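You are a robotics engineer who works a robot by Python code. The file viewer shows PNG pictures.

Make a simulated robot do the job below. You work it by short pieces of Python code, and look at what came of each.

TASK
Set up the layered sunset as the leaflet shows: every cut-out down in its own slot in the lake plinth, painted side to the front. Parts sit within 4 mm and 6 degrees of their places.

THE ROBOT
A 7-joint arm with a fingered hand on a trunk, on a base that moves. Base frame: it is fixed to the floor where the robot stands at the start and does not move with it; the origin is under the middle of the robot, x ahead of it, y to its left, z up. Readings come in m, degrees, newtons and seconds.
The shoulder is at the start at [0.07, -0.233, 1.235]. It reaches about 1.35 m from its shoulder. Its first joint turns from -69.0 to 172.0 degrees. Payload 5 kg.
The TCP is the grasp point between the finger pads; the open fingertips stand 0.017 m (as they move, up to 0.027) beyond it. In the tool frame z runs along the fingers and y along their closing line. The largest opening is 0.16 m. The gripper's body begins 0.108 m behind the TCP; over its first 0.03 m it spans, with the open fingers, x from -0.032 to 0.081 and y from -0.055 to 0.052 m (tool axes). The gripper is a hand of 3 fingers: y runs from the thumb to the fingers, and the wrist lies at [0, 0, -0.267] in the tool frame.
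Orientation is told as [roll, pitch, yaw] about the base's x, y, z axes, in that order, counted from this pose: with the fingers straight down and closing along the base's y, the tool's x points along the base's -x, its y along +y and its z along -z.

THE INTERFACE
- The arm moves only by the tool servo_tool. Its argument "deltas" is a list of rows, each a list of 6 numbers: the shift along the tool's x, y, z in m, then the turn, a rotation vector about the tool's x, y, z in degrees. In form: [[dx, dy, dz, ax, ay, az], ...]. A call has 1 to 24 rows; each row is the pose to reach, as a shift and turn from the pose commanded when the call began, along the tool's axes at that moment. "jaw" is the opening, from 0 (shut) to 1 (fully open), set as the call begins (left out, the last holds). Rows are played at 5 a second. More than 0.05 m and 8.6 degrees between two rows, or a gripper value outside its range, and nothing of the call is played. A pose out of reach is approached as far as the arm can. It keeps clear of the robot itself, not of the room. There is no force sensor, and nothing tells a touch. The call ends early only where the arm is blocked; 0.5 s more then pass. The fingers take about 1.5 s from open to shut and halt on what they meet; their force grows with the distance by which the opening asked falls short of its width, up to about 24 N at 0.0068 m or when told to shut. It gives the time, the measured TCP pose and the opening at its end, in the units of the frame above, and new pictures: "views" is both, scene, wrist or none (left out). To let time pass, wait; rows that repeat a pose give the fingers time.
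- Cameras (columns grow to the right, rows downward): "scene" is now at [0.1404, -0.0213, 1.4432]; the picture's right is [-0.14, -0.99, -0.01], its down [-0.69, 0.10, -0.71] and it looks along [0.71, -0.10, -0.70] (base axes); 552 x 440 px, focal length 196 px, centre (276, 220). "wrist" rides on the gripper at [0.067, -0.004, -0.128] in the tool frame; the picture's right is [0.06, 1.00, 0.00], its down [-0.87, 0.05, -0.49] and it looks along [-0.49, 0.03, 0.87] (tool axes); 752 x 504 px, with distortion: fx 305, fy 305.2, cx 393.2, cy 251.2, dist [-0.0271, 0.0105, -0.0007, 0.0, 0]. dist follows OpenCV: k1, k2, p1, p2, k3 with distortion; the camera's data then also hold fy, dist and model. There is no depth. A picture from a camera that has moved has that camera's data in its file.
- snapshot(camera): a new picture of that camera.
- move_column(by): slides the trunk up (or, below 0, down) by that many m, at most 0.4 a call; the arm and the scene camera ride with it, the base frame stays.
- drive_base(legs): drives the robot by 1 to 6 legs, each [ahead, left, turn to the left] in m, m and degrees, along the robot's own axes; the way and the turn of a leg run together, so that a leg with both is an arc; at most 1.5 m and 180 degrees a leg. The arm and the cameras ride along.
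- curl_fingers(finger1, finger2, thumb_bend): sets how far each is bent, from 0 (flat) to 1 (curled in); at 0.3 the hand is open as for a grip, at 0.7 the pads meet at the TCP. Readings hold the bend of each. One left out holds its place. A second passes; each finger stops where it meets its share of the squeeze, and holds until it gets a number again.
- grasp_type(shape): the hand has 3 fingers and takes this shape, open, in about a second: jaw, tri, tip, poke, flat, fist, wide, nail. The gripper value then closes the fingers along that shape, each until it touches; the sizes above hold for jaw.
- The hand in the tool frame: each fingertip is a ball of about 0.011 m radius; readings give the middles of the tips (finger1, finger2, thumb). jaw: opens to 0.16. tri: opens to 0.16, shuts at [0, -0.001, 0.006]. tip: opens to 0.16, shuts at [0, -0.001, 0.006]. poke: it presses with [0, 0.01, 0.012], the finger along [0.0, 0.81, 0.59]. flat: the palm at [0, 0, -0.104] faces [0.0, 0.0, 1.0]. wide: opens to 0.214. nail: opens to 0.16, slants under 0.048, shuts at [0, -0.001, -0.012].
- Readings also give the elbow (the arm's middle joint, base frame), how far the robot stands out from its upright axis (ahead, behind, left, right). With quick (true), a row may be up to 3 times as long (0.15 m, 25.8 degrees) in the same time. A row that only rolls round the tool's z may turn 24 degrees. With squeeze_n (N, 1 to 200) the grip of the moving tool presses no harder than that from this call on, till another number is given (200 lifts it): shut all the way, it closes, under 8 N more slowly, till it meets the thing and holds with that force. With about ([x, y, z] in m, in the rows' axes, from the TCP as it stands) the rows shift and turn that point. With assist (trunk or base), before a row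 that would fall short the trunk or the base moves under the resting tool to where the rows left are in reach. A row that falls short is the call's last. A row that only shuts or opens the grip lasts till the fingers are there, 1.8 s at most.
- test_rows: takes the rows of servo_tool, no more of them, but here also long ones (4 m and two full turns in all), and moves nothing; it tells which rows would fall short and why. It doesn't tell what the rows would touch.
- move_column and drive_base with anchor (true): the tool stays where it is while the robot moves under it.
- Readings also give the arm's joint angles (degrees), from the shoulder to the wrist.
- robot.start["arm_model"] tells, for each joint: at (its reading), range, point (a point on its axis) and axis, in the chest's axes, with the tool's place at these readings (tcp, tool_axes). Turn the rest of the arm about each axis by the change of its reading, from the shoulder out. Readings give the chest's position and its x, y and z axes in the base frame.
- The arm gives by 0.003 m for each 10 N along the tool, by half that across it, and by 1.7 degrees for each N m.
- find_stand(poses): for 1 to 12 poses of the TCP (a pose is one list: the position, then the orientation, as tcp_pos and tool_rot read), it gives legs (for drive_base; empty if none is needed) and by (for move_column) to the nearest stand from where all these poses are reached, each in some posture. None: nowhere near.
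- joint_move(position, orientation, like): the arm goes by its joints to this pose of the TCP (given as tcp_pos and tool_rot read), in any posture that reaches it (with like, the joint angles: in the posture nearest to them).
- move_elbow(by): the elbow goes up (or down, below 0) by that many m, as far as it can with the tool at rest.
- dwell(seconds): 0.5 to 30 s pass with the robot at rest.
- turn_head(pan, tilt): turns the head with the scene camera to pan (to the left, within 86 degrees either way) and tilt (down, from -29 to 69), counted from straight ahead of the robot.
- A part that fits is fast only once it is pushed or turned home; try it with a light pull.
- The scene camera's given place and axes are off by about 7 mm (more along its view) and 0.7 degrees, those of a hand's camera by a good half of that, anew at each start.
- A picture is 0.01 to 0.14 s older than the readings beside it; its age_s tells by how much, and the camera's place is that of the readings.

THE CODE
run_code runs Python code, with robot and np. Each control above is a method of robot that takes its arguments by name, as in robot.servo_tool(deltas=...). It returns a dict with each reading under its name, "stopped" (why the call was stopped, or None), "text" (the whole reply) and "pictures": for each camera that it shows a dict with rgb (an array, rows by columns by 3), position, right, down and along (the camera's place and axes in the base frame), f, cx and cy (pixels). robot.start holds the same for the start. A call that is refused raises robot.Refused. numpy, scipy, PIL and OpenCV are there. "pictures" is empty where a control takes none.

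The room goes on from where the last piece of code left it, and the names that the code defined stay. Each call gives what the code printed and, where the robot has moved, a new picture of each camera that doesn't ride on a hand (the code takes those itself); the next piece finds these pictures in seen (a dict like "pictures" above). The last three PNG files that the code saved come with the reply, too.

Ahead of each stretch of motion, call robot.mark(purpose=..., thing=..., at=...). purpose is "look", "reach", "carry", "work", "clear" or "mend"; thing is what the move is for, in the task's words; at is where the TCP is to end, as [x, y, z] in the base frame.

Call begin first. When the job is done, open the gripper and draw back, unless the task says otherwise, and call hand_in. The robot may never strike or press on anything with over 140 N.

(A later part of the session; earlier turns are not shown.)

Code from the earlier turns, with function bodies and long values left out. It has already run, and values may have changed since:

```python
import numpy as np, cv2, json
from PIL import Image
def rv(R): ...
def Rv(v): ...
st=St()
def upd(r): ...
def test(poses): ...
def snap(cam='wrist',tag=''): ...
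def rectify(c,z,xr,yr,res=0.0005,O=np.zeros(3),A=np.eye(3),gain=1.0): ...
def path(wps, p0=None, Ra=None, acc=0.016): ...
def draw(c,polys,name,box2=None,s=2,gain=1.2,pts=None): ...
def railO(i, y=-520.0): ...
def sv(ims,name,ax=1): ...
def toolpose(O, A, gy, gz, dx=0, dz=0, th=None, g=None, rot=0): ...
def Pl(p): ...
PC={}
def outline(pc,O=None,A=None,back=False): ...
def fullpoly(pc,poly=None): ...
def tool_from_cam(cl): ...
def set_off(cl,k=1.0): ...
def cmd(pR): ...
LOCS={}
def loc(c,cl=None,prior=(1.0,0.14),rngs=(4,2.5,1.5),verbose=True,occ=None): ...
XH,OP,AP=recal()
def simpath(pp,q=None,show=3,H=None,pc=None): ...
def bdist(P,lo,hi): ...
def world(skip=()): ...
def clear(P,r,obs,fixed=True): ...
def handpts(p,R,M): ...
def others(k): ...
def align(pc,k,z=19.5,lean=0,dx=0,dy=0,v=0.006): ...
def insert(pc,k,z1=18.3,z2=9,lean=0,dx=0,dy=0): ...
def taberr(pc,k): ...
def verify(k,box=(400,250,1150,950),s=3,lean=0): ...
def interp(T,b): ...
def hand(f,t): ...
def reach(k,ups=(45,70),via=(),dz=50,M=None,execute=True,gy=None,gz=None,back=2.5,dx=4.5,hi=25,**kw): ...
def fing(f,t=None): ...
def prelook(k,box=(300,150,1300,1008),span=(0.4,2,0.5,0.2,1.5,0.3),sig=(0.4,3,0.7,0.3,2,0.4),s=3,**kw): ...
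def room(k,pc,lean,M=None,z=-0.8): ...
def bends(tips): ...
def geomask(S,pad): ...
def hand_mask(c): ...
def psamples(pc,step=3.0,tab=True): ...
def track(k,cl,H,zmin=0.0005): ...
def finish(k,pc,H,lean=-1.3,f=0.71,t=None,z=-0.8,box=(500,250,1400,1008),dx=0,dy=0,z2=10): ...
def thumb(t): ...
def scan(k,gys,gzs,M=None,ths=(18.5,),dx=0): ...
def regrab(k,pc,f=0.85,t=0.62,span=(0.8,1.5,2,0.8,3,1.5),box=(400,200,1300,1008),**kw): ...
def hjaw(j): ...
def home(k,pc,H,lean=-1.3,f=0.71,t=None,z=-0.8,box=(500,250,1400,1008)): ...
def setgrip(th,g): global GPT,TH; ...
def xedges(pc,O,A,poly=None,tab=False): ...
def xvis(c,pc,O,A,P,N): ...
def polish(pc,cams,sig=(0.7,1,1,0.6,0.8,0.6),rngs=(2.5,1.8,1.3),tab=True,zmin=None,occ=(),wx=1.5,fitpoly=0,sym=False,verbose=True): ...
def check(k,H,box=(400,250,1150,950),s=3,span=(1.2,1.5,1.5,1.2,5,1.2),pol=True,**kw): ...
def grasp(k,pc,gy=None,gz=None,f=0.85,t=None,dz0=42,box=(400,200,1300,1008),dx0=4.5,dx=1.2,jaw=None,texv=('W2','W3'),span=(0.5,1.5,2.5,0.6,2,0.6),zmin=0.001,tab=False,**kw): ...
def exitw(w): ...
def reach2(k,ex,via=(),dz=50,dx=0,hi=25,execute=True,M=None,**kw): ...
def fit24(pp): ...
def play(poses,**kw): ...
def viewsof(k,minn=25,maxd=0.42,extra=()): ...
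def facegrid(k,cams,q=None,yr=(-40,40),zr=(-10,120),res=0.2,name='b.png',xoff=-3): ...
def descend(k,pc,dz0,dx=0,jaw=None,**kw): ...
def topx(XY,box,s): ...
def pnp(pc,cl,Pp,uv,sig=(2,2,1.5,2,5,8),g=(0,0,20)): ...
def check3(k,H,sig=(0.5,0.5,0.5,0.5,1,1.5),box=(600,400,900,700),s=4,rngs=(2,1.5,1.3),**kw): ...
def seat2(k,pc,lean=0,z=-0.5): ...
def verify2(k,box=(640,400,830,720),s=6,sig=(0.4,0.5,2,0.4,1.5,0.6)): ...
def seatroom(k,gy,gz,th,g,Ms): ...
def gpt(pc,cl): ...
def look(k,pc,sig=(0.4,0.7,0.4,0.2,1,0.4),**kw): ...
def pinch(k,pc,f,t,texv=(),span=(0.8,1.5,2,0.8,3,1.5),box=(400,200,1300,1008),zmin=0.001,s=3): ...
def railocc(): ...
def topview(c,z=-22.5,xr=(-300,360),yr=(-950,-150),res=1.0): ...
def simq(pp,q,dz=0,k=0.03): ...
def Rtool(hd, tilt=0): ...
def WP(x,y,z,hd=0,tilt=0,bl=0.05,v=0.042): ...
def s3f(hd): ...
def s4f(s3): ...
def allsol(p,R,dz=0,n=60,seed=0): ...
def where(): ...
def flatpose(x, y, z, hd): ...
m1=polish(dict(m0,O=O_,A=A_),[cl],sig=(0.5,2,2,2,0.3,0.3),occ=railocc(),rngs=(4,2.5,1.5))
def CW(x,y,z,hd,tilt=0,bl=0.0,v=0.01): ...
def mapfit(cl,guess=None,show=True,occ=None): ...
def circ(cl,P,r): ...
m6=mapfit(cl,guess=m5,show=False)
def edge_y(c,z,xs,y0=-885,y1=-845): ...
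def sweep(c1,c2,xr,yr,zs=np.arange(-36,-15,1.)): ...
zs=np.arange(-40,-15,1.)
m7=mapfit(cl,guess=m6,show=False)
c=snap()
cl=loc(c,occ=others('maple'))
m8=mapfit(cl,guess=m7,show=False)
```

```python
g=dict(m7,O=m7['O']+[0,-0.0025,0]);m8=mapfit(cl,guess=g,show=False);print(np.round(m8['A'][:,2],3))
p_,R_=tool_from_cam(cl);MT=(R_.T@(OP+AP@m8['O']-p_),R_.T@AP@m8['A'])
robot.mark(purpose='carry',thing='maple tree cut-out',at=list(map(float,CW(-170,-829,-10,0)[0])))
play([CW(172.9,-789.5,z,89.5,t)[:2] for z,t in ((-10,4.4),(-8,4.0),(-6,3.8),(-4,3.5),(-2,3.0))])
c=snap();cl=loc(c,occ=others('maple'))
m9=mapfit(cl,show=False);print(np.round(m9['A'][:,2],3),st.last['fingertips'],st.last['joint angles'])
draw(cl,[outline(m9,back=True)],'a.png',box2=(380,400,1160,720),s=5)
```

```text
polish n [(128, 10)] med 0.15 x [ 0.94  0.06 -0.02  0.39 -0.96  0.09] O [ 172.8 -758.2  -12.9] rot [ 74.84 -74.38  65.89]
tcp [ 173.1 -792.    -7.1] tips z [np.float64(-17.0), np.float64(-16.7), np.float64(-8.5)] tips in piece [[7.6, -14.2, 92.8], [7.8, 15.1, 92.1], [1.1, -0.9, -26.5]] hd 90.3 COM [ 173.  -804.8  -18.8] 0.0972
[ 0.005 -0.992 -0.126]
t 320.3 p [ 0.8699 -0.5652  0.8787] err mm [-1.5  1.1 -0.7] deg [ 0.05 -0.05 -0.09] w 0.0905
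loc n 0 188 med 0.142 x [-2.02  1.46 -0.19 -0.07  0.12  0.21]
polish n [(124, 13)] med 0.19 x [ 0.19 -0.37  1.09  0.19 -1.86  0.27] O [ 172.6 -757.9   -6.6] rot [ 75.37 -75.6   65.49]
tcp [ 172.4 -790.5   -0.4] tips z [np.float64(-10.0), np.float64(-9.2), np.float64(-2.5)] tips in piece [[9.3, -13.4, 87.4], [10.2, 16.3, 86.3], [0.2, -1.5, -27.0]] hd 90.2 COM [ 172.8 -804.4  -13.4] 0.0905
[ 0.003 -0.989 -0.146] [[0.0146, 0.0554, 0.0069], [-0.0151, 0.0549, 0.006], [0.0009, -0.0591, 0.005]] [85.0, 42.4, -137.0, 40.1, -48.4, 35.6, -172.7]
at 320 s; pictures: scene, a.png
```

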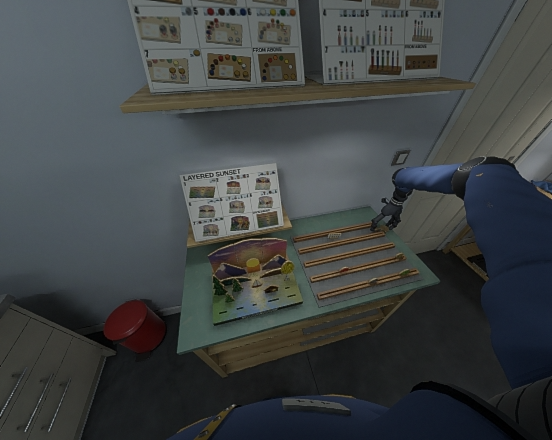

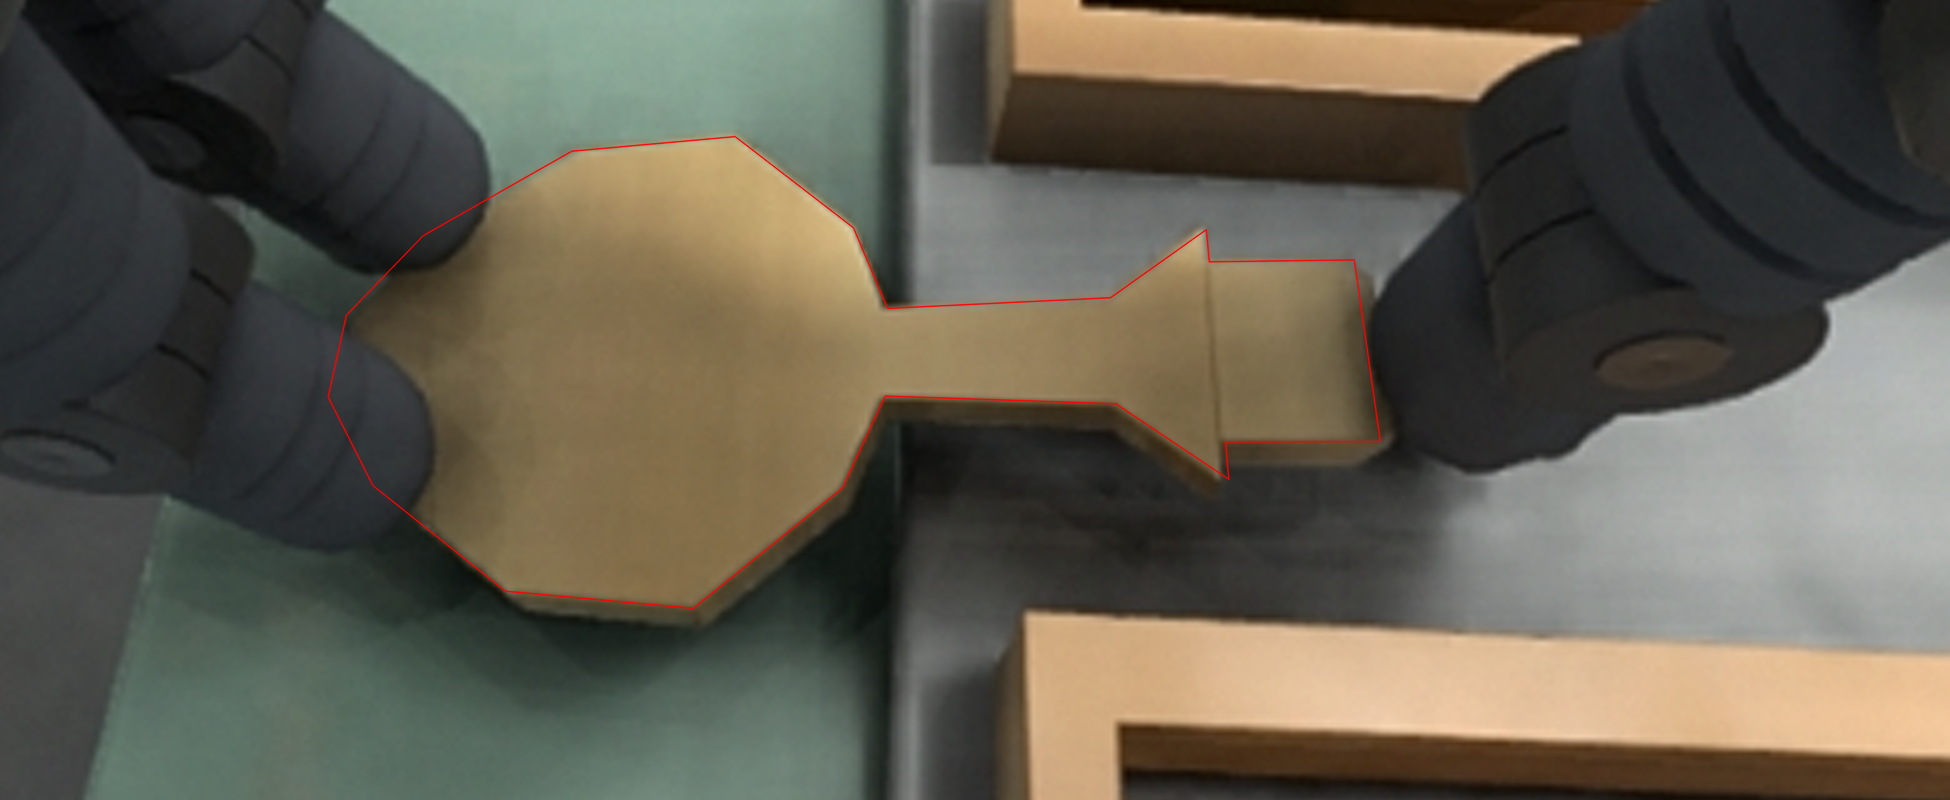

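```python
def mfit(cl,g,n=3):
    for _ in range(n): g=polish(g,[cl],sig=(3,2,2,2,4,1.5),occ=railocc(),rngs=(2.5,1.5,1.3),verbose=False)
    p_,R_=tool_from_cam(cl);tips=np.array(st.last['fingertips'])
    print('tcp',np.round(Pl(p_),1),'tips z',[float(round(Pl(p_+R_@t)[2],1)) for t in tips],'in piece',[np.round(g['A'].T@(Pl(p_+R_@t)-g['O']*1000),1).tolist() for t in tips])
    print('hd',round(np.degrees(np.arctan2(-g['A'][1,2],-g['A'][0,2])),1),'pitch',round(np.degrees(np.arcsin(-g['A'][2,2])),1),'roll',round(np.degrees(np.arcsin(g['A'][2,1])),1),'tab end',np.round(g['O']*1000+g['A'][:,2]*-17,1),'COM',np.round(g['O']*1000+g['A'][:,2]*47,1),'top',np.round(g['O']*1000+g['A'][:,2]*91.6,1),'w',st.last['gripper_width'])
    return g
m9=mfit(cl,m9)
c=snap();cl=loc(c,occ=others('maple'));m9=mfit(cl,m9)
_=mfit(LOCS[cl['id']-2] if isinstance(cl['id'],int) else cl,m8)
draw(cl,[outline(m9,back=True)],'a.png',box2=(380,400,1160,720),s=5)
```

```text
tcp [ 172.4 -790.5   -0.4] tips z [-10.0, -9.2, -2.5] in piece [[10.8, -13.8, 87.0], [11.3, 15.9, 86.1], [0.0, -1.5, -27.1]]
hd 89.9 pitch 9.1 roll 0.3 tab end [ 172.6 -741.3   -4.1] COM [ 172.5 -804.5  -14.2] top [ 172.4 -848.5  -21.3] w 0.0905
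loc n 0 188 med 0.136 x [-2.06  1.46 -0.23 -0.06  0.13  0.2 ]
tcp [ 172.4 -790.5   -0.4] tips z [-9.9, -9.2, -2.5] in piece [[10.9, -13.8, 87.0], [11.3, 15.9, 86.1], [-0.0, -1.5, -27.2]]
hd 89.9 pitch 9.2 roll 0.4 tab end [ 172.6 -741.3   -4. ] COM [ 172.5 -804.5  -14.2] top [ 172.4 -848.5  -21.3] w 0.0905
tcp [ 173.1 -792.    -7.1] tips z [-17.4, -16.5, -8.4] in piece [[6.8, -14.1, 88.6], [7.6, 15.6, 87.8], [0.1, -1.3, -25.8]]
hd 90.0 pitch 7.9 roll -0.1 tab end [ 173.1 -741.4   -9.8] COM [ 173.2 -804.8  -18.5] top [ 173.2 -849.   -24.6] w 0.0905
at 320 s; pictures: a.png
```

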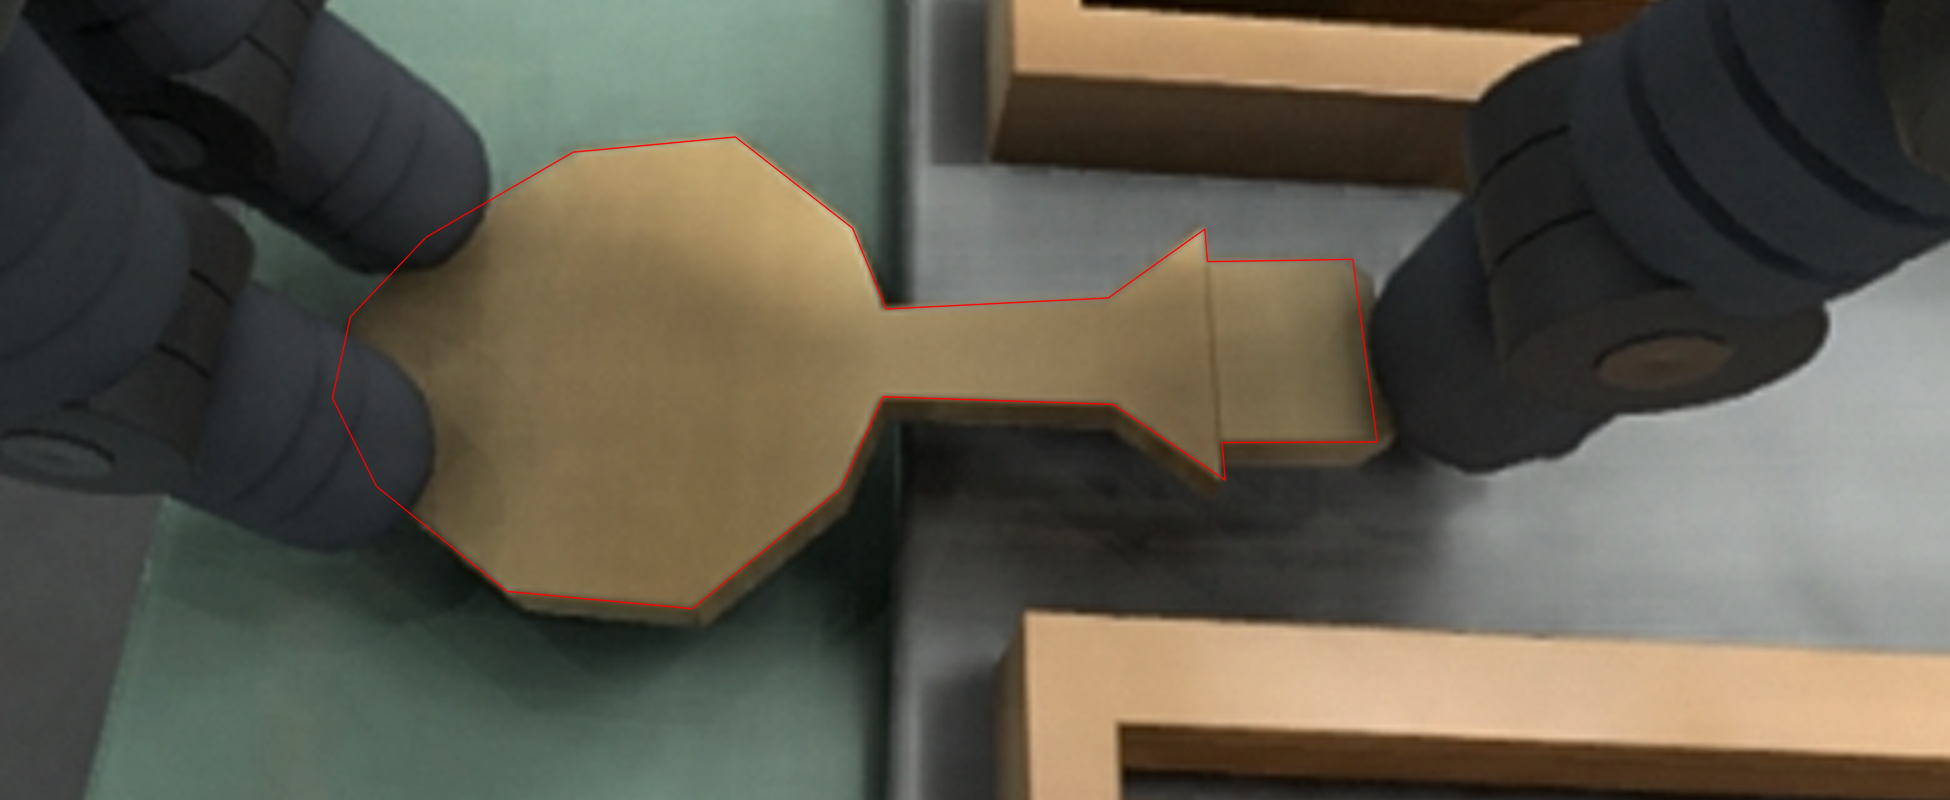

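```python
p_,R_=tool_from_cam(cl);MT=(R_.T@(OP+AP@m9['O']-p_),R_.T@AP@m9['A'])
set_off(cl)
print(np.round(rv(Rtool(89.5,3.0).T@R_),2))
def lowclear(pp,M):
    pa=fullpoly(dict(m1,h=17));q=np.concatenate([np.linspace(pa[i],pa[(i+1)%len(pa)],6) for i in range(len(pa))]);q=np.c_[np.zeros(len(q)),q]/1000@MT[1].T+MT[0]
    B=[('rail%d'%i,[railO(i)[0]*1000-12,-781,-20],[railO(i)[0]*1000+15,-258,-1]) for i in range(1,6)]+[('mat',[-166,-788,-30],[254,-250,-20]),('table',[-190,-866,-60],[420,400,-27])]
    for i,(p,R) in enumerate(pp):
        p=p-st.dp;R=st.dR.T@R;P,r=handpts(p,R,M);Q=(q@R.T+p-OP)@AP*1000
        a=min(((bdist(P,lo,hi)-r).min(),k) for k,lo,hi in B);b=min(((bdist(Q,lo,hi)-3).min(),k) for k,lo,hi in B[:-1])
        com=(AP.T@(p+R@(MT[0]+MT[1][:,2]*0.047)-OP))*1000
        print(i,'hand %.0f %s'%a,'piece %.0f %s'%b,'low %.1f'%(Q[:,2].min()-3),'com',np.round(com),'other %.0f %s'%clear(P,r,world(('maple',)),False))
w=[CW(170,-815,-0.6,84,3,0.02,0.012),CW(152,-831,-0.6,58,3,0.02,0.02),CW(122,-832,-0.6,28,3,0.02,0.025),CW(70,-827,-0.6,0,3,0.0,0.028)]
pp=path(w);lowclear(pp,hjaw(0.57));print(test(pp[:24]))
```

```text
offset mm [ 2.2 -1.8  0.9] deg [0.04 0.05 0.25]
[-0.17  0.32  0.25]
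0 hand 7 mat piece 7 mat low -24.5 com [ 171. -814.  -14.] other 197 reed
1 hand 7 mat piece 8 mat low -24.7 com [ 169. -823.  -14.] other 199 reed
2 hand 7 mat piece 9 mat low -24.8 com [ 167. -829.  -14.] other 200 reed
3 hand 7 mat piece 10 mat low -24.8 com [ 164. -832.  -14.] other 200 reed
4 hand 7 mat piece 10 mat low -24.8 com [ 161. -834.  -14.] other 200 reed
5 hand 7 mat piece 10 mat low -24.8 com [ 157. -836.  -14.] other 197 reed
6 hand 7 mat piece 10 mat low -24.8 com [ 154. -838.  -14.] other 192 reed
7 hand 7 mat piece 11 mat low -24.8 com [ 151. -840.  -14.] other 188 reed
8 hand 7 mat piece 11 mat low -24.8 com [ 148. -841.  -14.] other 183 reed
9 hand 7 mat piece 12 mat low -24.8 com [ 144. -842.  -14.] other 177 reed
10 hand 7 mat piece 12 mat low -24.8 com [ 139. -842.  -14.] other 170 reed
11 hand 7 mat piece 13 mat low -24.8 com [ 134. -842.  -14.] other 162 reed
12 hand 7 table piece 13 mat low -24.8 com [ 129. -841.  -14.] other 154 reed
13 hand 7 table piece 14 mat low -24.8 com [ 123. -841.  -14.] other 146 reed
14 hand 7 table piece 14 mat low -24.8 com [ 118. -840.  -14.] other 138 reed
15 hand 7 table piece 16 mat low -24.8 com [ 113. -839.  -14.] other 131 reed
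16 hand 7 table piece 17 mat low -24.8 com [ 107. -838.  -14.] other 122 reed
17 hand 7 table piece 19 mat low -24.8 com [  98. -836.  -14.] other 110 reed
18 hand 7 table piece 19 mat low -24.8 com [  88. -834.  -14.] other 99 reed
19 hand 7 table piece 17 mat low -24.8 com [  79. -832.  -14.] other 88 reed
20 hand 7 table piece 14 mat low -24.8 com [  69. -830.  -14.] other 77 reed
21 hand 7 table piece 12 mat low -24.8 com [  61. -828.  -14.] other 68 reed
22 hand 7 table piece 10 mat low -24.8 com [  56. -827.  -14.] other 63 reed
every row is in reach
fingertips at the last pose, as now bent (base frame): [[0.72, -0.632, 0.868], [0.717, -0.602, 0.869], [0.832, -0.605, 0.876]]
at 320 s; pictures: scene
```

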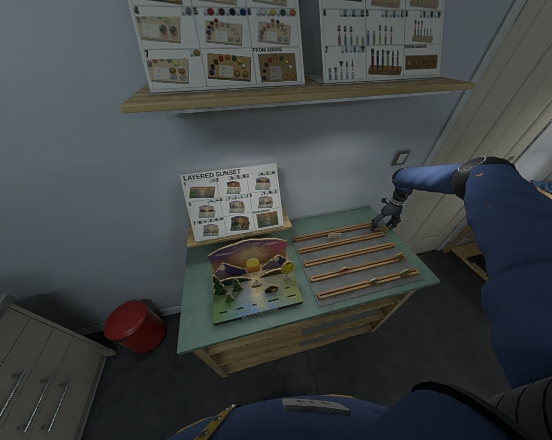

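```python
w=[CW(170,-812,0.4,84,3,0.02,0.014),CW(153,-827,0.4,58,3,0.02,0.026),CW(123,-829,0.4,28,3,0.02,0.03),CW(70,-826,0.4,0,3,0.0,0.03)]
pp=path(w)
M=hjaw(0.57);mn=1e9
for p,R in pp:
    P,r=handpts(p-st.dp,st.dR.T@R,M);mn=min(mn,min((bdist(P,[railO(i)[0]*1000-12,-781,-20],[railO(i)[0]*1000+15,-258,-1])-r).min() for i in (1,2,3)))
print(len(pp),'rail clearance',mn)
if mn>4:
    play(pp)
    c=snap();cl=loc(c,occ=others('maple'))
    p_,R_=tool_from_cam(cl);m10=mfit(cl,dict(m1,O=AP.T@(p_+R_@MT[0]-OP),A=AP.T@R_@MT[1]))
    draw(cl,[outline(m10,back=True)],'a.png',s=2)
```

```text
19 rail clearance 7.5825022025397
t 324.6 p [ 0.7707 -0.6102  0.8771] err mm [-2.5  1.9 -3.1] deg [ 0.18 -0.04  0.25] w 0.0904
loc n 0 137 med 0.117 x [ 1.08  0.64  0.67 -0.09  0.    0.13]
tcp [  68.1 -826.4   -2.2] tips z [-12.0, -11.1, -4.2] in piece [[11.3, -14.0, 86.8], [11.4, 15.7, 84.9], [-1.1, -0.9, -27.1]]
hd 0.6 pitch 10.0 roll 0.9 tab end [ 117.2 -826.1   -4.9] COM [  54.1 -826.8  -16. ] top [  10.2 -827.3  -23.8] w 0.0904
at 325 s; pictures: scene, a.png
```

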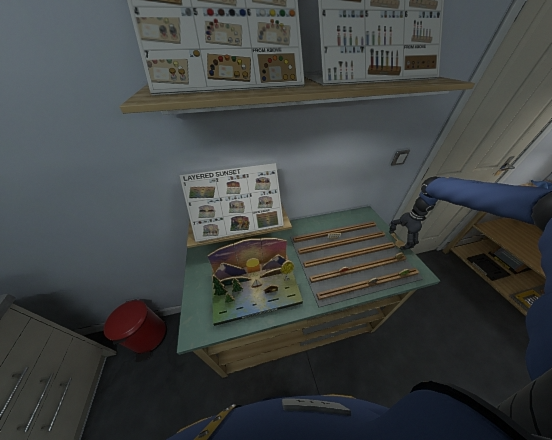

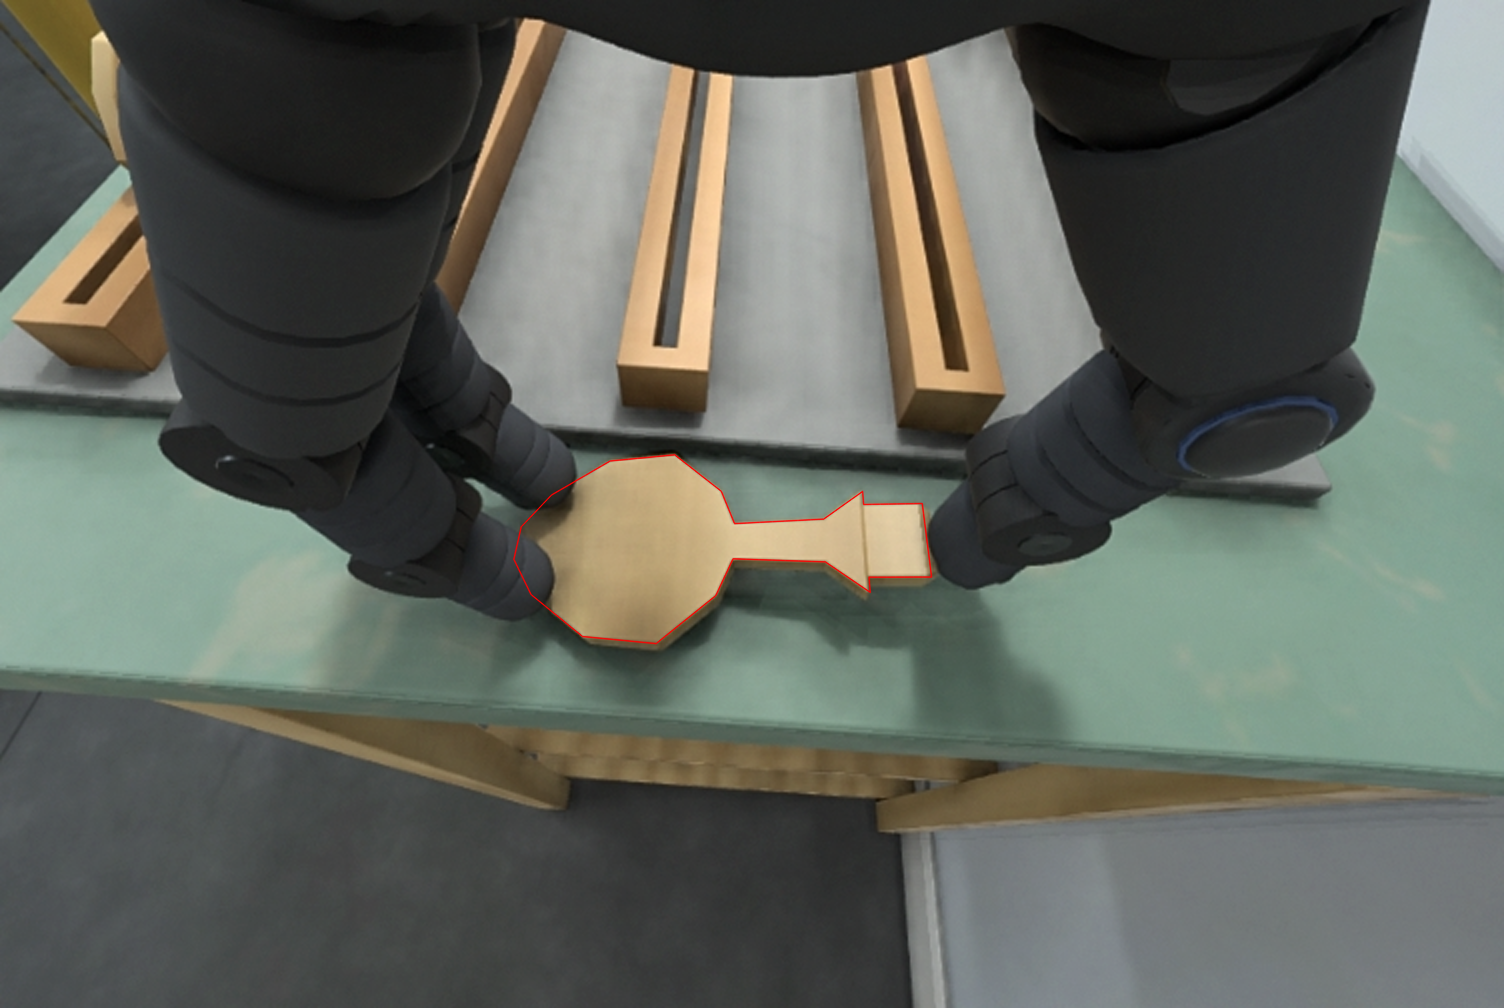

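```python
p_,R_=tool_from_cam(cl);MT=(R_.T@(OP+AP@m10['O']-p_),R_.T@AP@m10['A'])
set_off(cl,0.7)
w=[CW(-112,-826,-6.3,0,-2.0,0.0,0.028)]
pp=path(w);lowclear(pp[::2],hjaw(0.57))
play(pp)
c=snap();cl=loc(c,occ=others('maple'))
p_,R_=tool_from_cam(cl);m11=mfit(cl,dict(m1,O=AP.T@(p_+R_@MT[0]-OP),A=AP.T@R_@MT[1]))
draw(cl,[outline(m11,back=True)],'a.png',s=2)
def gridview(c,z,xr,yr,res=0.25,gain=1.2):
    im=rectify(c,z/1000,np.array(xr)/1000,np.array(yr)/1000,res/1000,gain=gain).copy()
    for x in range(int(np.ceil(xr[0]/10))*10,xr[1],10):
        v=int((xr[1]-x)/res);cv2.line(im,(0,v),(12,v),(255,0,0),1);cv2.line(im,(im.shape[1]-12,v),(im.shape[1],v),(255,0,0),1);cv2.putText(im,str(x),(14,v+4),0,0.4,(255,255,0),1)
    for y in range(int(np.ceil(yr[0]/20))*20,yr[1],20):
        u=int((yr[1]-y)/res);cv2.line(im,(u,0),(u,12),(255,0,0),1);cv2.putText(im,str(y),(u-18,26),0,0.4,(255,255,0),1)
    return im
Image.fromarray(gridview(cl,-27,(-250,-40),(-900,-700))).save('b.png')
```

```text
offset mm [ 2.9 -0.8  2.5] deg [-0.07 -0.03 -0.11]
0 hand 7 table piece 10 mat low -25.8 com [  41. -827.  -15.] other 55 reed
1 hand 7 table piece 10 mat low -25.9 com [ -11. -827.  -16.] other 51 reed
2 hand 6 table piece 9 mat low -25.9 com [ -63. -827.  -18.] other 76 bushG
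3 hand 4 table piece 9 mat low -25.9 com [-114. -826.  -19.] other 62 reed
t 327.3 p [ 0.5928 -0.6289  0.8741] err mm [-0.1  0.9 -1. ] deg [-0.11  0.1   0.2 ] w 0.0904
loc n 0 85 med 0.133 x [ 1.4   0.58  0.94 -0.1  -0.02  0.16]
tcp [-109.5 -825.3   -5.4] tips z [-10.3, -9.7, -12.5] in piece [[11.6, -14.0, 86.8], [11.5, 15.7, 84.9], [-0.7, -1.1, -27.1]]
hd 0.3 pitch 4.9 roll 1.0 tab end [ -60.8 -825.2  -12.7] COM [-124.6 -825.5  -18.2] top [-169.  -825.8  -22. ] w 0.0904
at 327 s; pictures: scene, a.png, b.png
```

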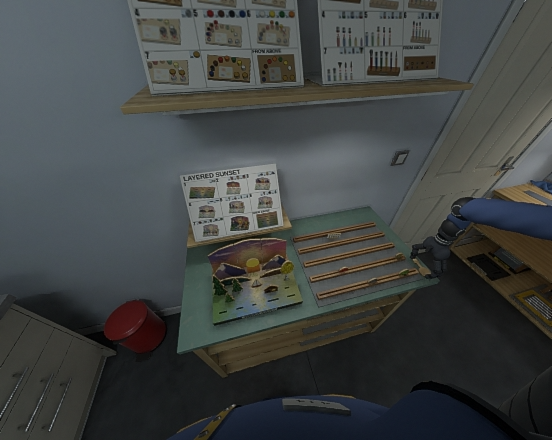

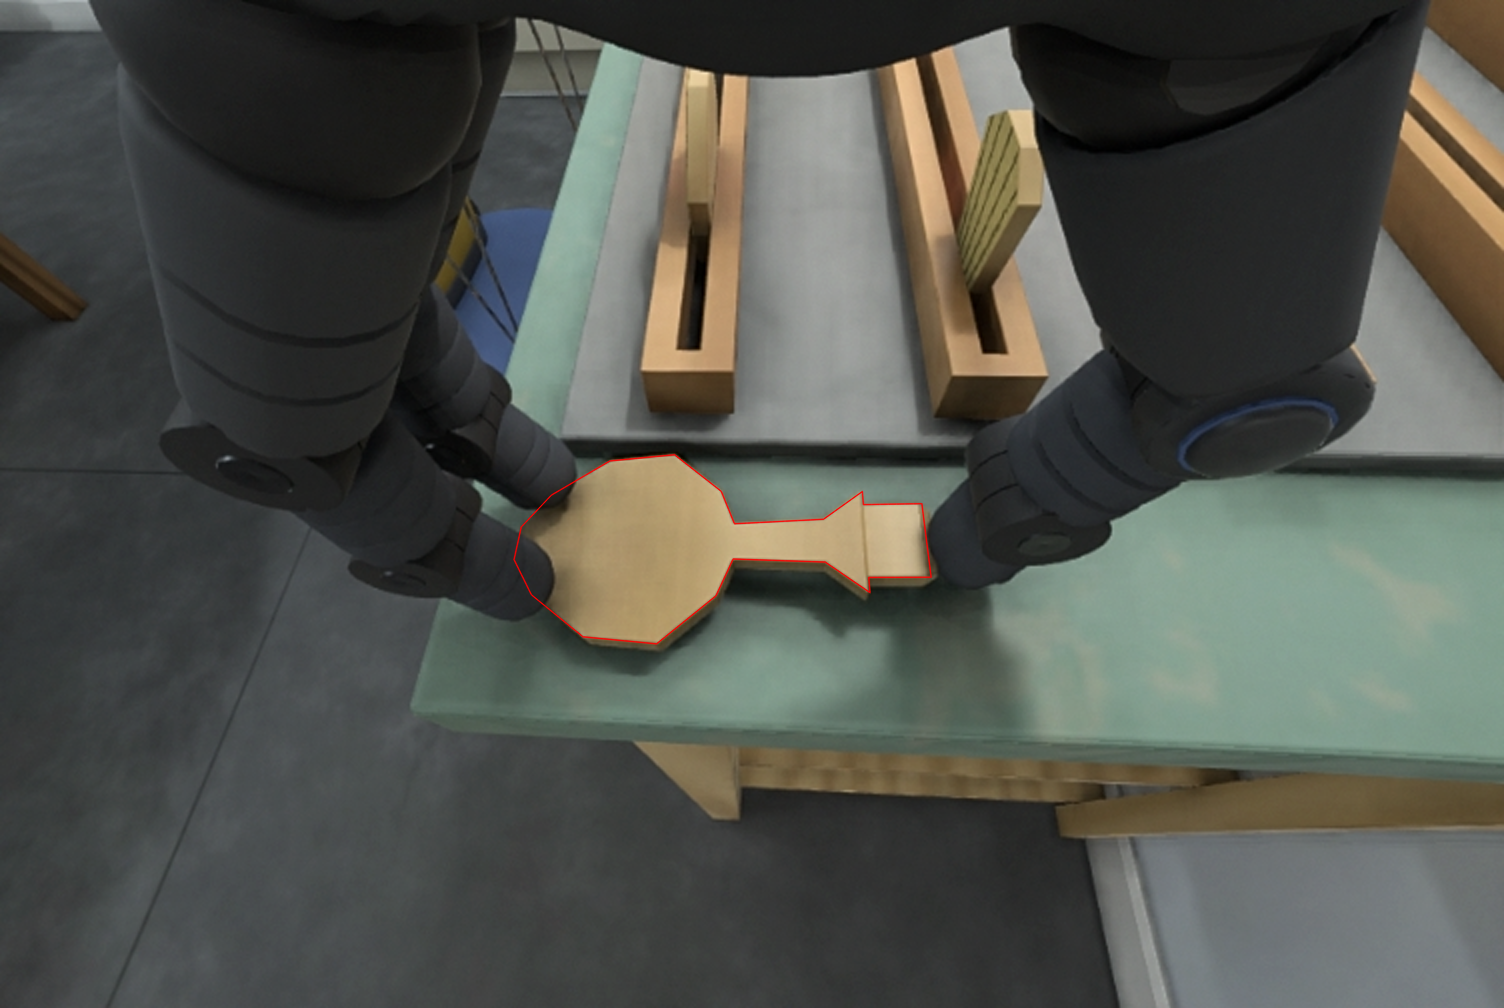

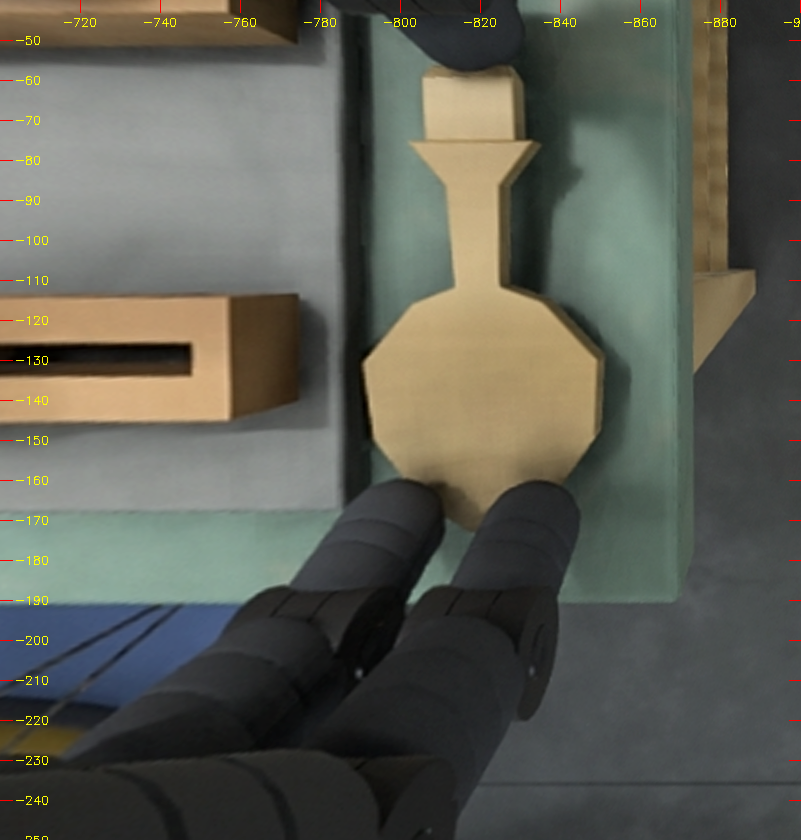

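```python
p_,R_=tool_from_cam(cl);MT=(R_.T@(OP+AP@m11['O']-p_),R_.T@AP@m11['A'])
set_off(cl)
tl=-2.0
print(np.round(rv(Rtool(0,tl).T@R_),2))
w=[CW(-156,-825.5,-6,0,tl,0.006,0.016),CW(-163.5,-825.5,-9.6,0,tl,0.0,0.006)]
pp=path(w)
play(pp)
c=snap();cl=loc(c,occ=others('maple'))
p_,R_=tool_from_cam(cl);m12=mfit(cl,dict(m1,O=AP.T@(p_+R_@MT[0]-OP),A=AP.T@R_@MT[1]))
draw(cl,[outline(m12,back=True)],'a.png',s=2)
Image.fromarray(gridview(cl,-27,(-270,-60),(-900,-700))).save('b.png')
```

```text
offset mm [ 0.5 -1.7  1.6] deg [ 0.04 -0.09 -0.08]
[-0.07  0.1   0.02]
t 328.6 p [ 0.5401 -0.6343  0.868 ] err mm [ 0.9  1.3 -3. ] deg [-0.22  0.16  0.08] w 0.0904
loc n 0 48 med 0.099 x [ 0.7   0.08  0.83 -0.04 -0.01  0.12]
tcp [-164.1 -825.9  -10.2] tips z [-15.1, -14.5, -17.3] in piece [[11.7, -13.9, 86.7], [11.5, 15.8, 84.8], [-0.5, -1.2, -27.2]]
hd 0.4 pitch 4.9 roll 1.0 tab end [-115.4 -825.7  -17.6] COM [-179.2 -826.1  -23.1] top [-223.6 -826.4  -26.9] w 0.0904
at 329 s; pictures: scene, a.png, b.png
```

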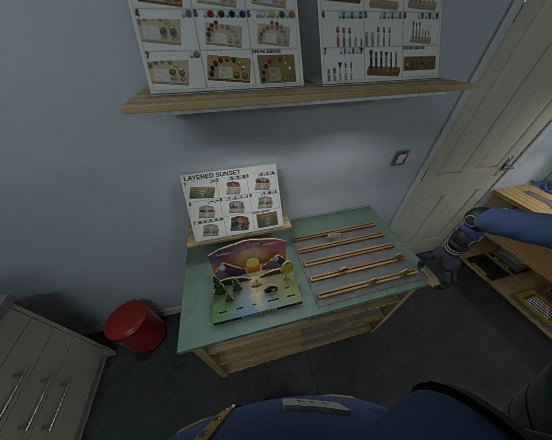

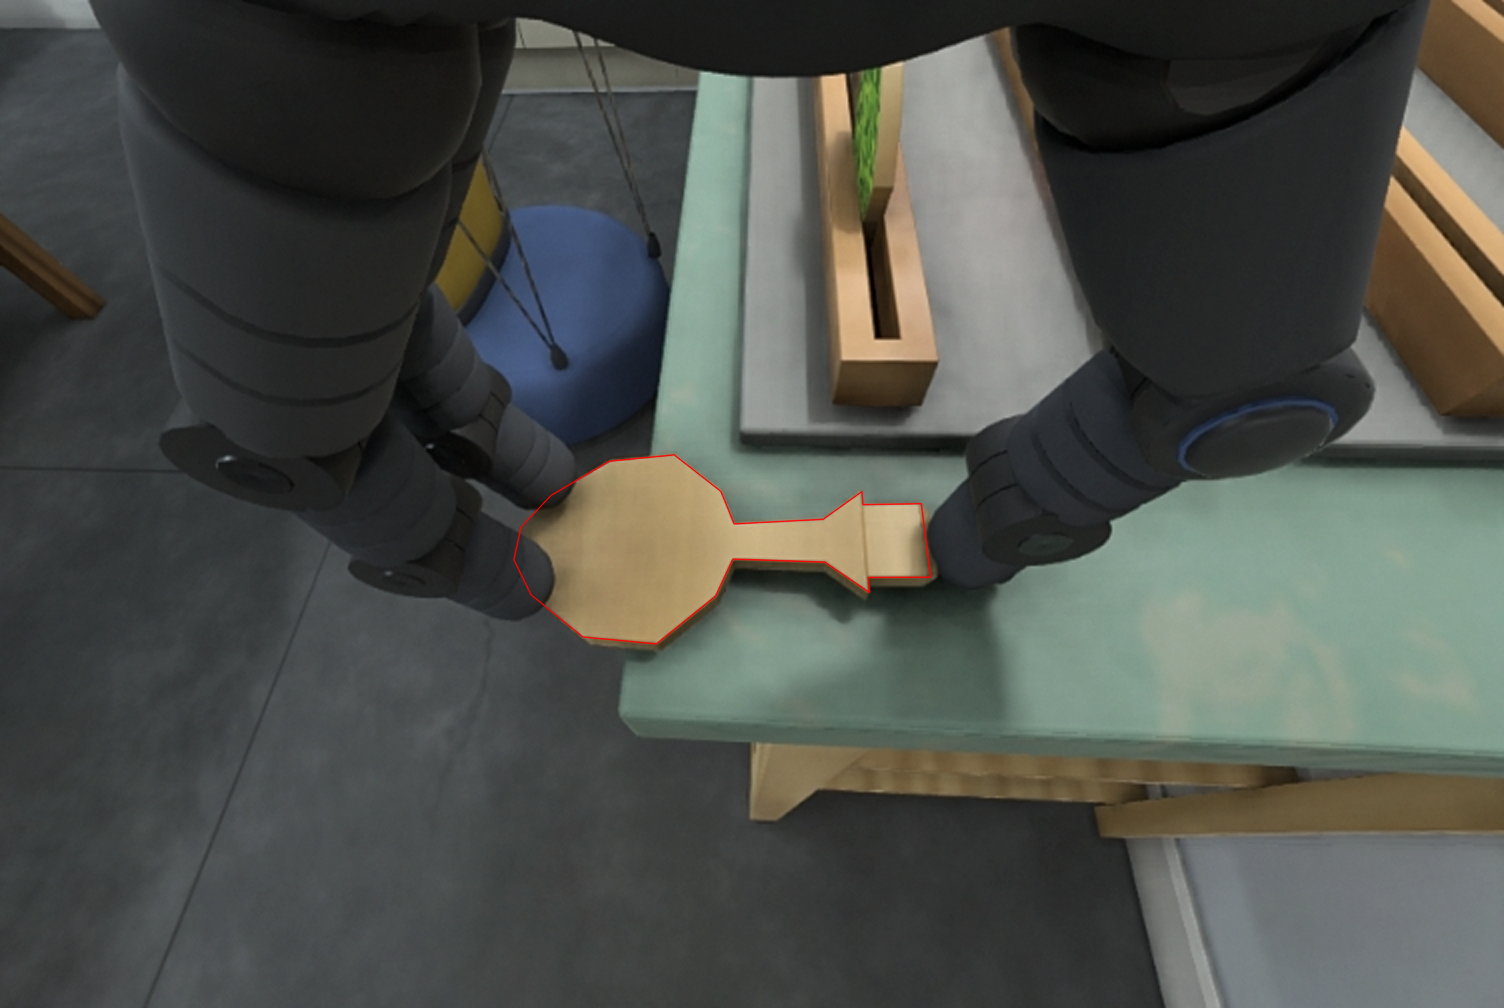

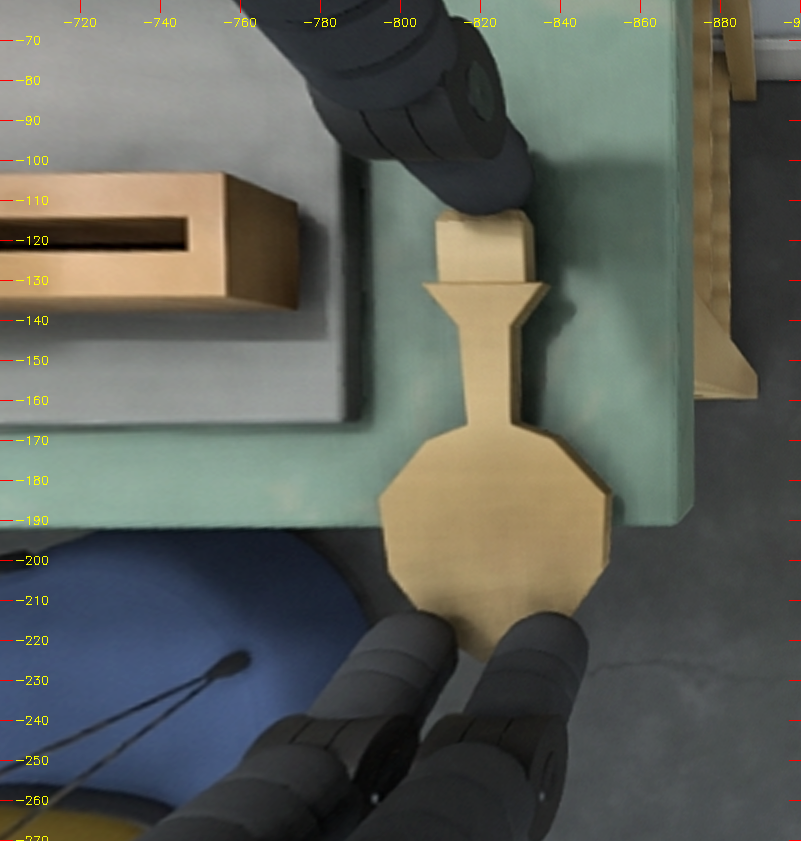

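```python
robot.mark(purpose='clear',thing='maple tree cut-out',at=list(map(float,CW(-168,-826,30,0)[0])))
print(st.last['bend'])
r=robot.curl_fingers(thumb_bend=0.42);upd(r);print(r['bend'],r['fingertips'])
c=snap();cl=loc(c,occ=others('maple'))
O_,A_=flatpose(-132,-826,-21,0.4);m13=mfit(cl,dict(m1,O=O_,A=A_@Rv([0,-3,0])))
draw(cl,[outline(m13,back=True)],'a.png',box2=(380,400,1160,760),s=5)
```

```text
[0.48, 0.48, 0.47]
[0.48, 0.48, 0.45] [[0.0146, 0.0554, 0.0069], [-0.0151, 0.0537, 0.0062], [-0.0002, -0.0663, 0.0041]]
loc n 0 46 med 0.082 x [ 0.62  0.1   0.8  -0.02 -0.02  0.13]
tcp [-163.7 -825.7   -9.9] tips z [-14.8, -14.2, -16.4] in piece [[11.0, -13.9, 87.6], [11.5, 15.8, 85.5], [4.8, -0.6, -34.1]]
hd 0.8 pitch 2.1 roll -0.0 tab end [-114.6 -825.1  -21.9] COM [-178.5 -826.   -24.3] top [-223.1 -826.5  -26. ] w 0.1067
at 330 s; pictures: scene, a.png
```

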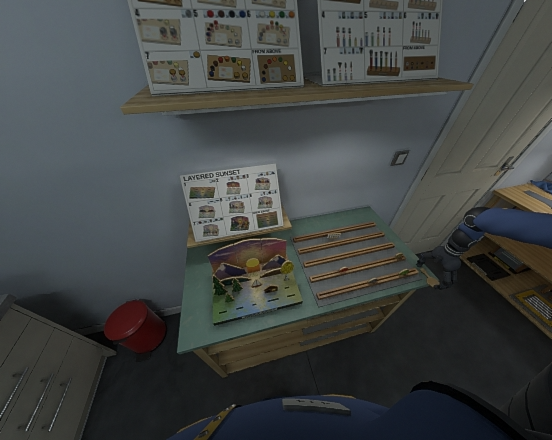

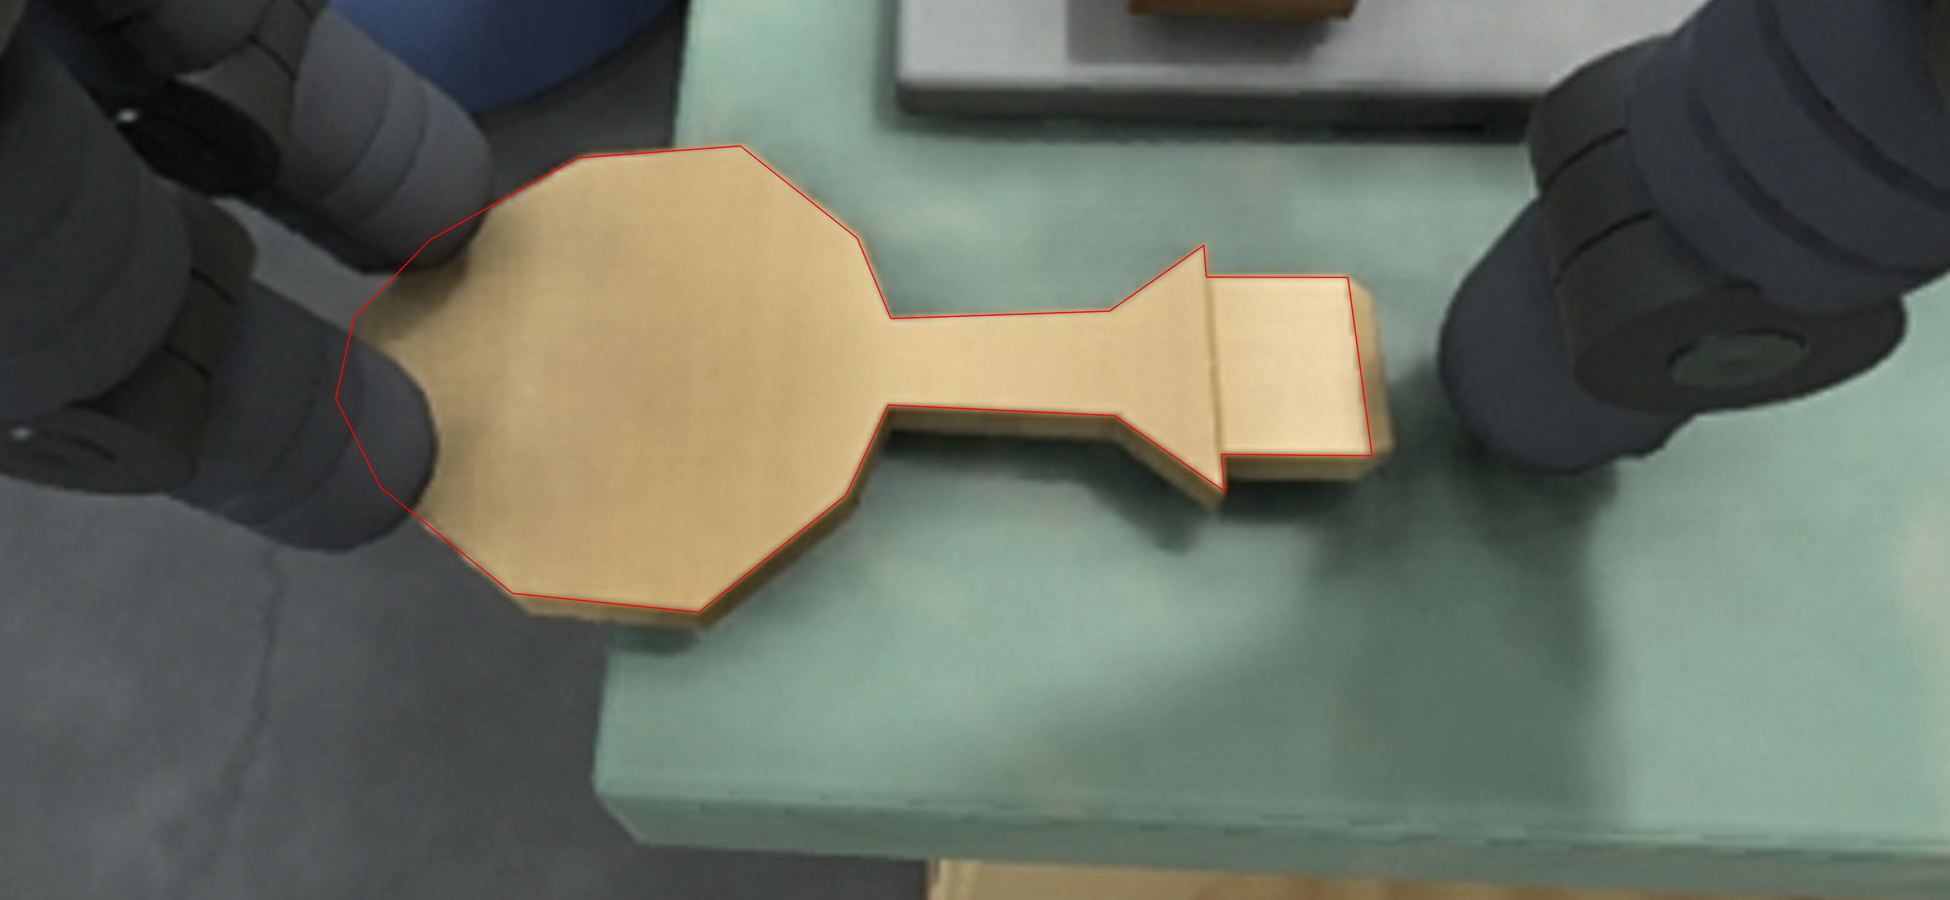

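```python
Om,Am=flatpose(-131.3,-825.4,-24.4,0.8)
PC['maple']=dict(m1,O=Om,A=Am)
def mgrip(O,A,zc=76,th=14,back=0,down=0):
    # finger tips' centres (at bend 0.785) under the crown at piece height zc
    t=np.radians(th);ft=np.array([-6.5,-7.1]);g=ft-12.7*np.array([np.cos(t),np.sin(t)])*[1,1]
    p,R=toolpose(O,A,0,zc+back,dx=-down,th=th,g=np.array([0,g[0],g[1]])/1000);return p,R
pg=mgrip(Om,Am)
print(np.round(Pl(pg[0]),1),np.round(rv(Rtool(0,104).T@pg[1]),1))
for nm,t in (('fing',[0,-6.5,-7.1]),('f.77',[0,-3.7,-4.5]),('thumb',[0,-28.3,5.4]),('t.55',[0,-41.5,5.4])): print(nm,np.round(Am.T@(Pl(pg[0]+pg[1]@np.array(t)/1000)-Om*1000),1))
def tclear(pp,M):
    B=[('table',[-191,-868,-52],[420,400,-27]),('mat',[-166,-788,-30],[254,-250,-20])]+[('rail%d'%i,[railO(i)[0]*1000-12,-781,-20],[railO(i)[0]*1000+15,-258,-1]) for i in (4,5)]
    o=[]
    for i,(p,R) in enumerate(pp):
        P,r=handpts(p,R,M);a=min(((bdist(P,lo,hi)-r).min(),k) for k,lo,hi in B);b=clear(P,r,world(),False);o.append('%d:%.0f%s/%.0f%s'%(i,*a,*b))
    print(' '.join(o))
set_off(cl)
w1=[CW(-166,-826,10,0,0,0.01,0.012),CW(-185,-826,38,0,12,0,0.03)]
pp1=path(w1)
ps=mgrip(Om,Am,back=40,down=3)
w2=[WP(-245,-826,45,0,45,0.04),WP(-280,-826,15,0,80,0.03),cmd(ps)+(0,0.035)]
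pp2=path(w2,p0=pp1[-1][0],Ra=pp1[-1][1]);print(len(pp1),len(pp2))
tclear(pp1,hjaw(0.62));tclear(pp2,hjaw(0.62));tclear(pp2,hjaw(0.2))
print(test(pp1[-1:]+[w[:2] for w in w2]+[cmd(pg)]))
q_=simpath(pp1+pp2+[cmd(pg)],show=3)
```

```text
[-192.9 -826.3  -40.2] [-0.  -0.8  0.2]
fing [-11.2  -0.   70. ]
f.77 [-13.3  -0.   66.8]
thumb [13.  -0.  63.2]
t.55 [25.8  0.  66.4]
offset mm [ 0.7 -1.5  1.9] deg [ 0.2  -0.14 -0.1 ]
5 15
0:13table/9maple 1:28table/20maple 2:44table/28maple 3:53rail5/34maple 4:57rail5/38maple
0:60rail5/38maple 1:65rail5/38maple 2:71table/42maple 3:77table/46maple 4:83table/51maple 5:85table/53maple 6:84table/53maple 7:84table/53maple 8:84table/53maple 9:82table/53maple 10:69table/47maple 11:53table/43maple 12:43table/48maple 13:40table/41maple 14:41table/35maple
0:49table/39maple 1:52table/38maple 2:57table/38maple 3:63table/40maple 4:70table/44maple 5:73table/45maple 6:74table/44maple 7:74table/44maple 8:76table/45maple 9:76table/45maple 10:66table/35maple 11:51table/23maple 12:36table/19maple 13:25table/10maple 14:22table/4maple
every row is in reach
fingertips at the last pose, as now bent (base frame): [[0.531, -0.65, 0.788], [0.527, -0.62, 0.789], [0.497, -0.639, 0.905]]
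0 [  74   82 -107   83  -59    1  -94] 0.0 tcp [-164. -827.    2.] low -15 elb [-514. -760.  588.] wr [-158. -826.  363.] 
3 [  74   91 -105   92  -48    0  -95] 0.0 tcp [-181. -828.   35.] low 24 elb [-602. -763.  613.] wr [-245. -828.  391.] 
6 [  72   97 -108   97  -34    1  -97] 0.0 tcp [-199. -827.   41.] low 30 elb [-662. -757.  630.] wr [-324. -827.  380.] 
9 [  69  104 -121  100    3    6 -102] 0.0 tcp [-239. -826.   44.] low 29 elb [-729. -741.  649.] wr [-478. -816.  313.] 
12 [  67   93 -147   90   54    8  -93] 0.001 tcp [-264. -826.   29.] low 0 elb [-651. -758.  606.] wr [-586. -812.  189.] 
14 [  38   78 -138   75   84   -3  -84] 0.032 tcp [-276. -826.   16.] low -30 elb [-562. -750.  503.] wr [-630. -831.   90.] 
15 [  20   74 -119   67   84   -2  -82] 0.071 tcp [-271. -826.    4.] low -49 elb [-578. -735.  450.] wr [-634. -831.   39.] 
16 [  5  69 -97  59  84   3 -80] 0.075 tcp [-259. -827.  -10.] low -72 elb [-605. -712.  395.] wr [-625. -824.  -15.] 
17 [ -5  62 -75  49  84  13 -76] 0.063 tcp [-247. -828.  -24.] low -106 elb [-633. -674.  331.] wr [-606. -809.  -72.] 
18 [ -9  53 -55  40  84  28 -72] 0.043 tcp [-237. -828.  -36.] low -140 elb [-645. -623.  265.] wr [-579. -788. -121.] 
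19 [ -9  47 -39  36  84  42 -70] 0.018 tcp [-232. -828.  -41.] low -157 elb [-645. -589.  229.] wr [-555. -772. -144.] 
20 [ -7  48 -40  38  82  41 -74] 0.0 tcp [-192. -828.  -38.] low -154 elb [-630. -596.  233.] wr [-516. -772. -137.]
at 330 s; pictures: scene
```

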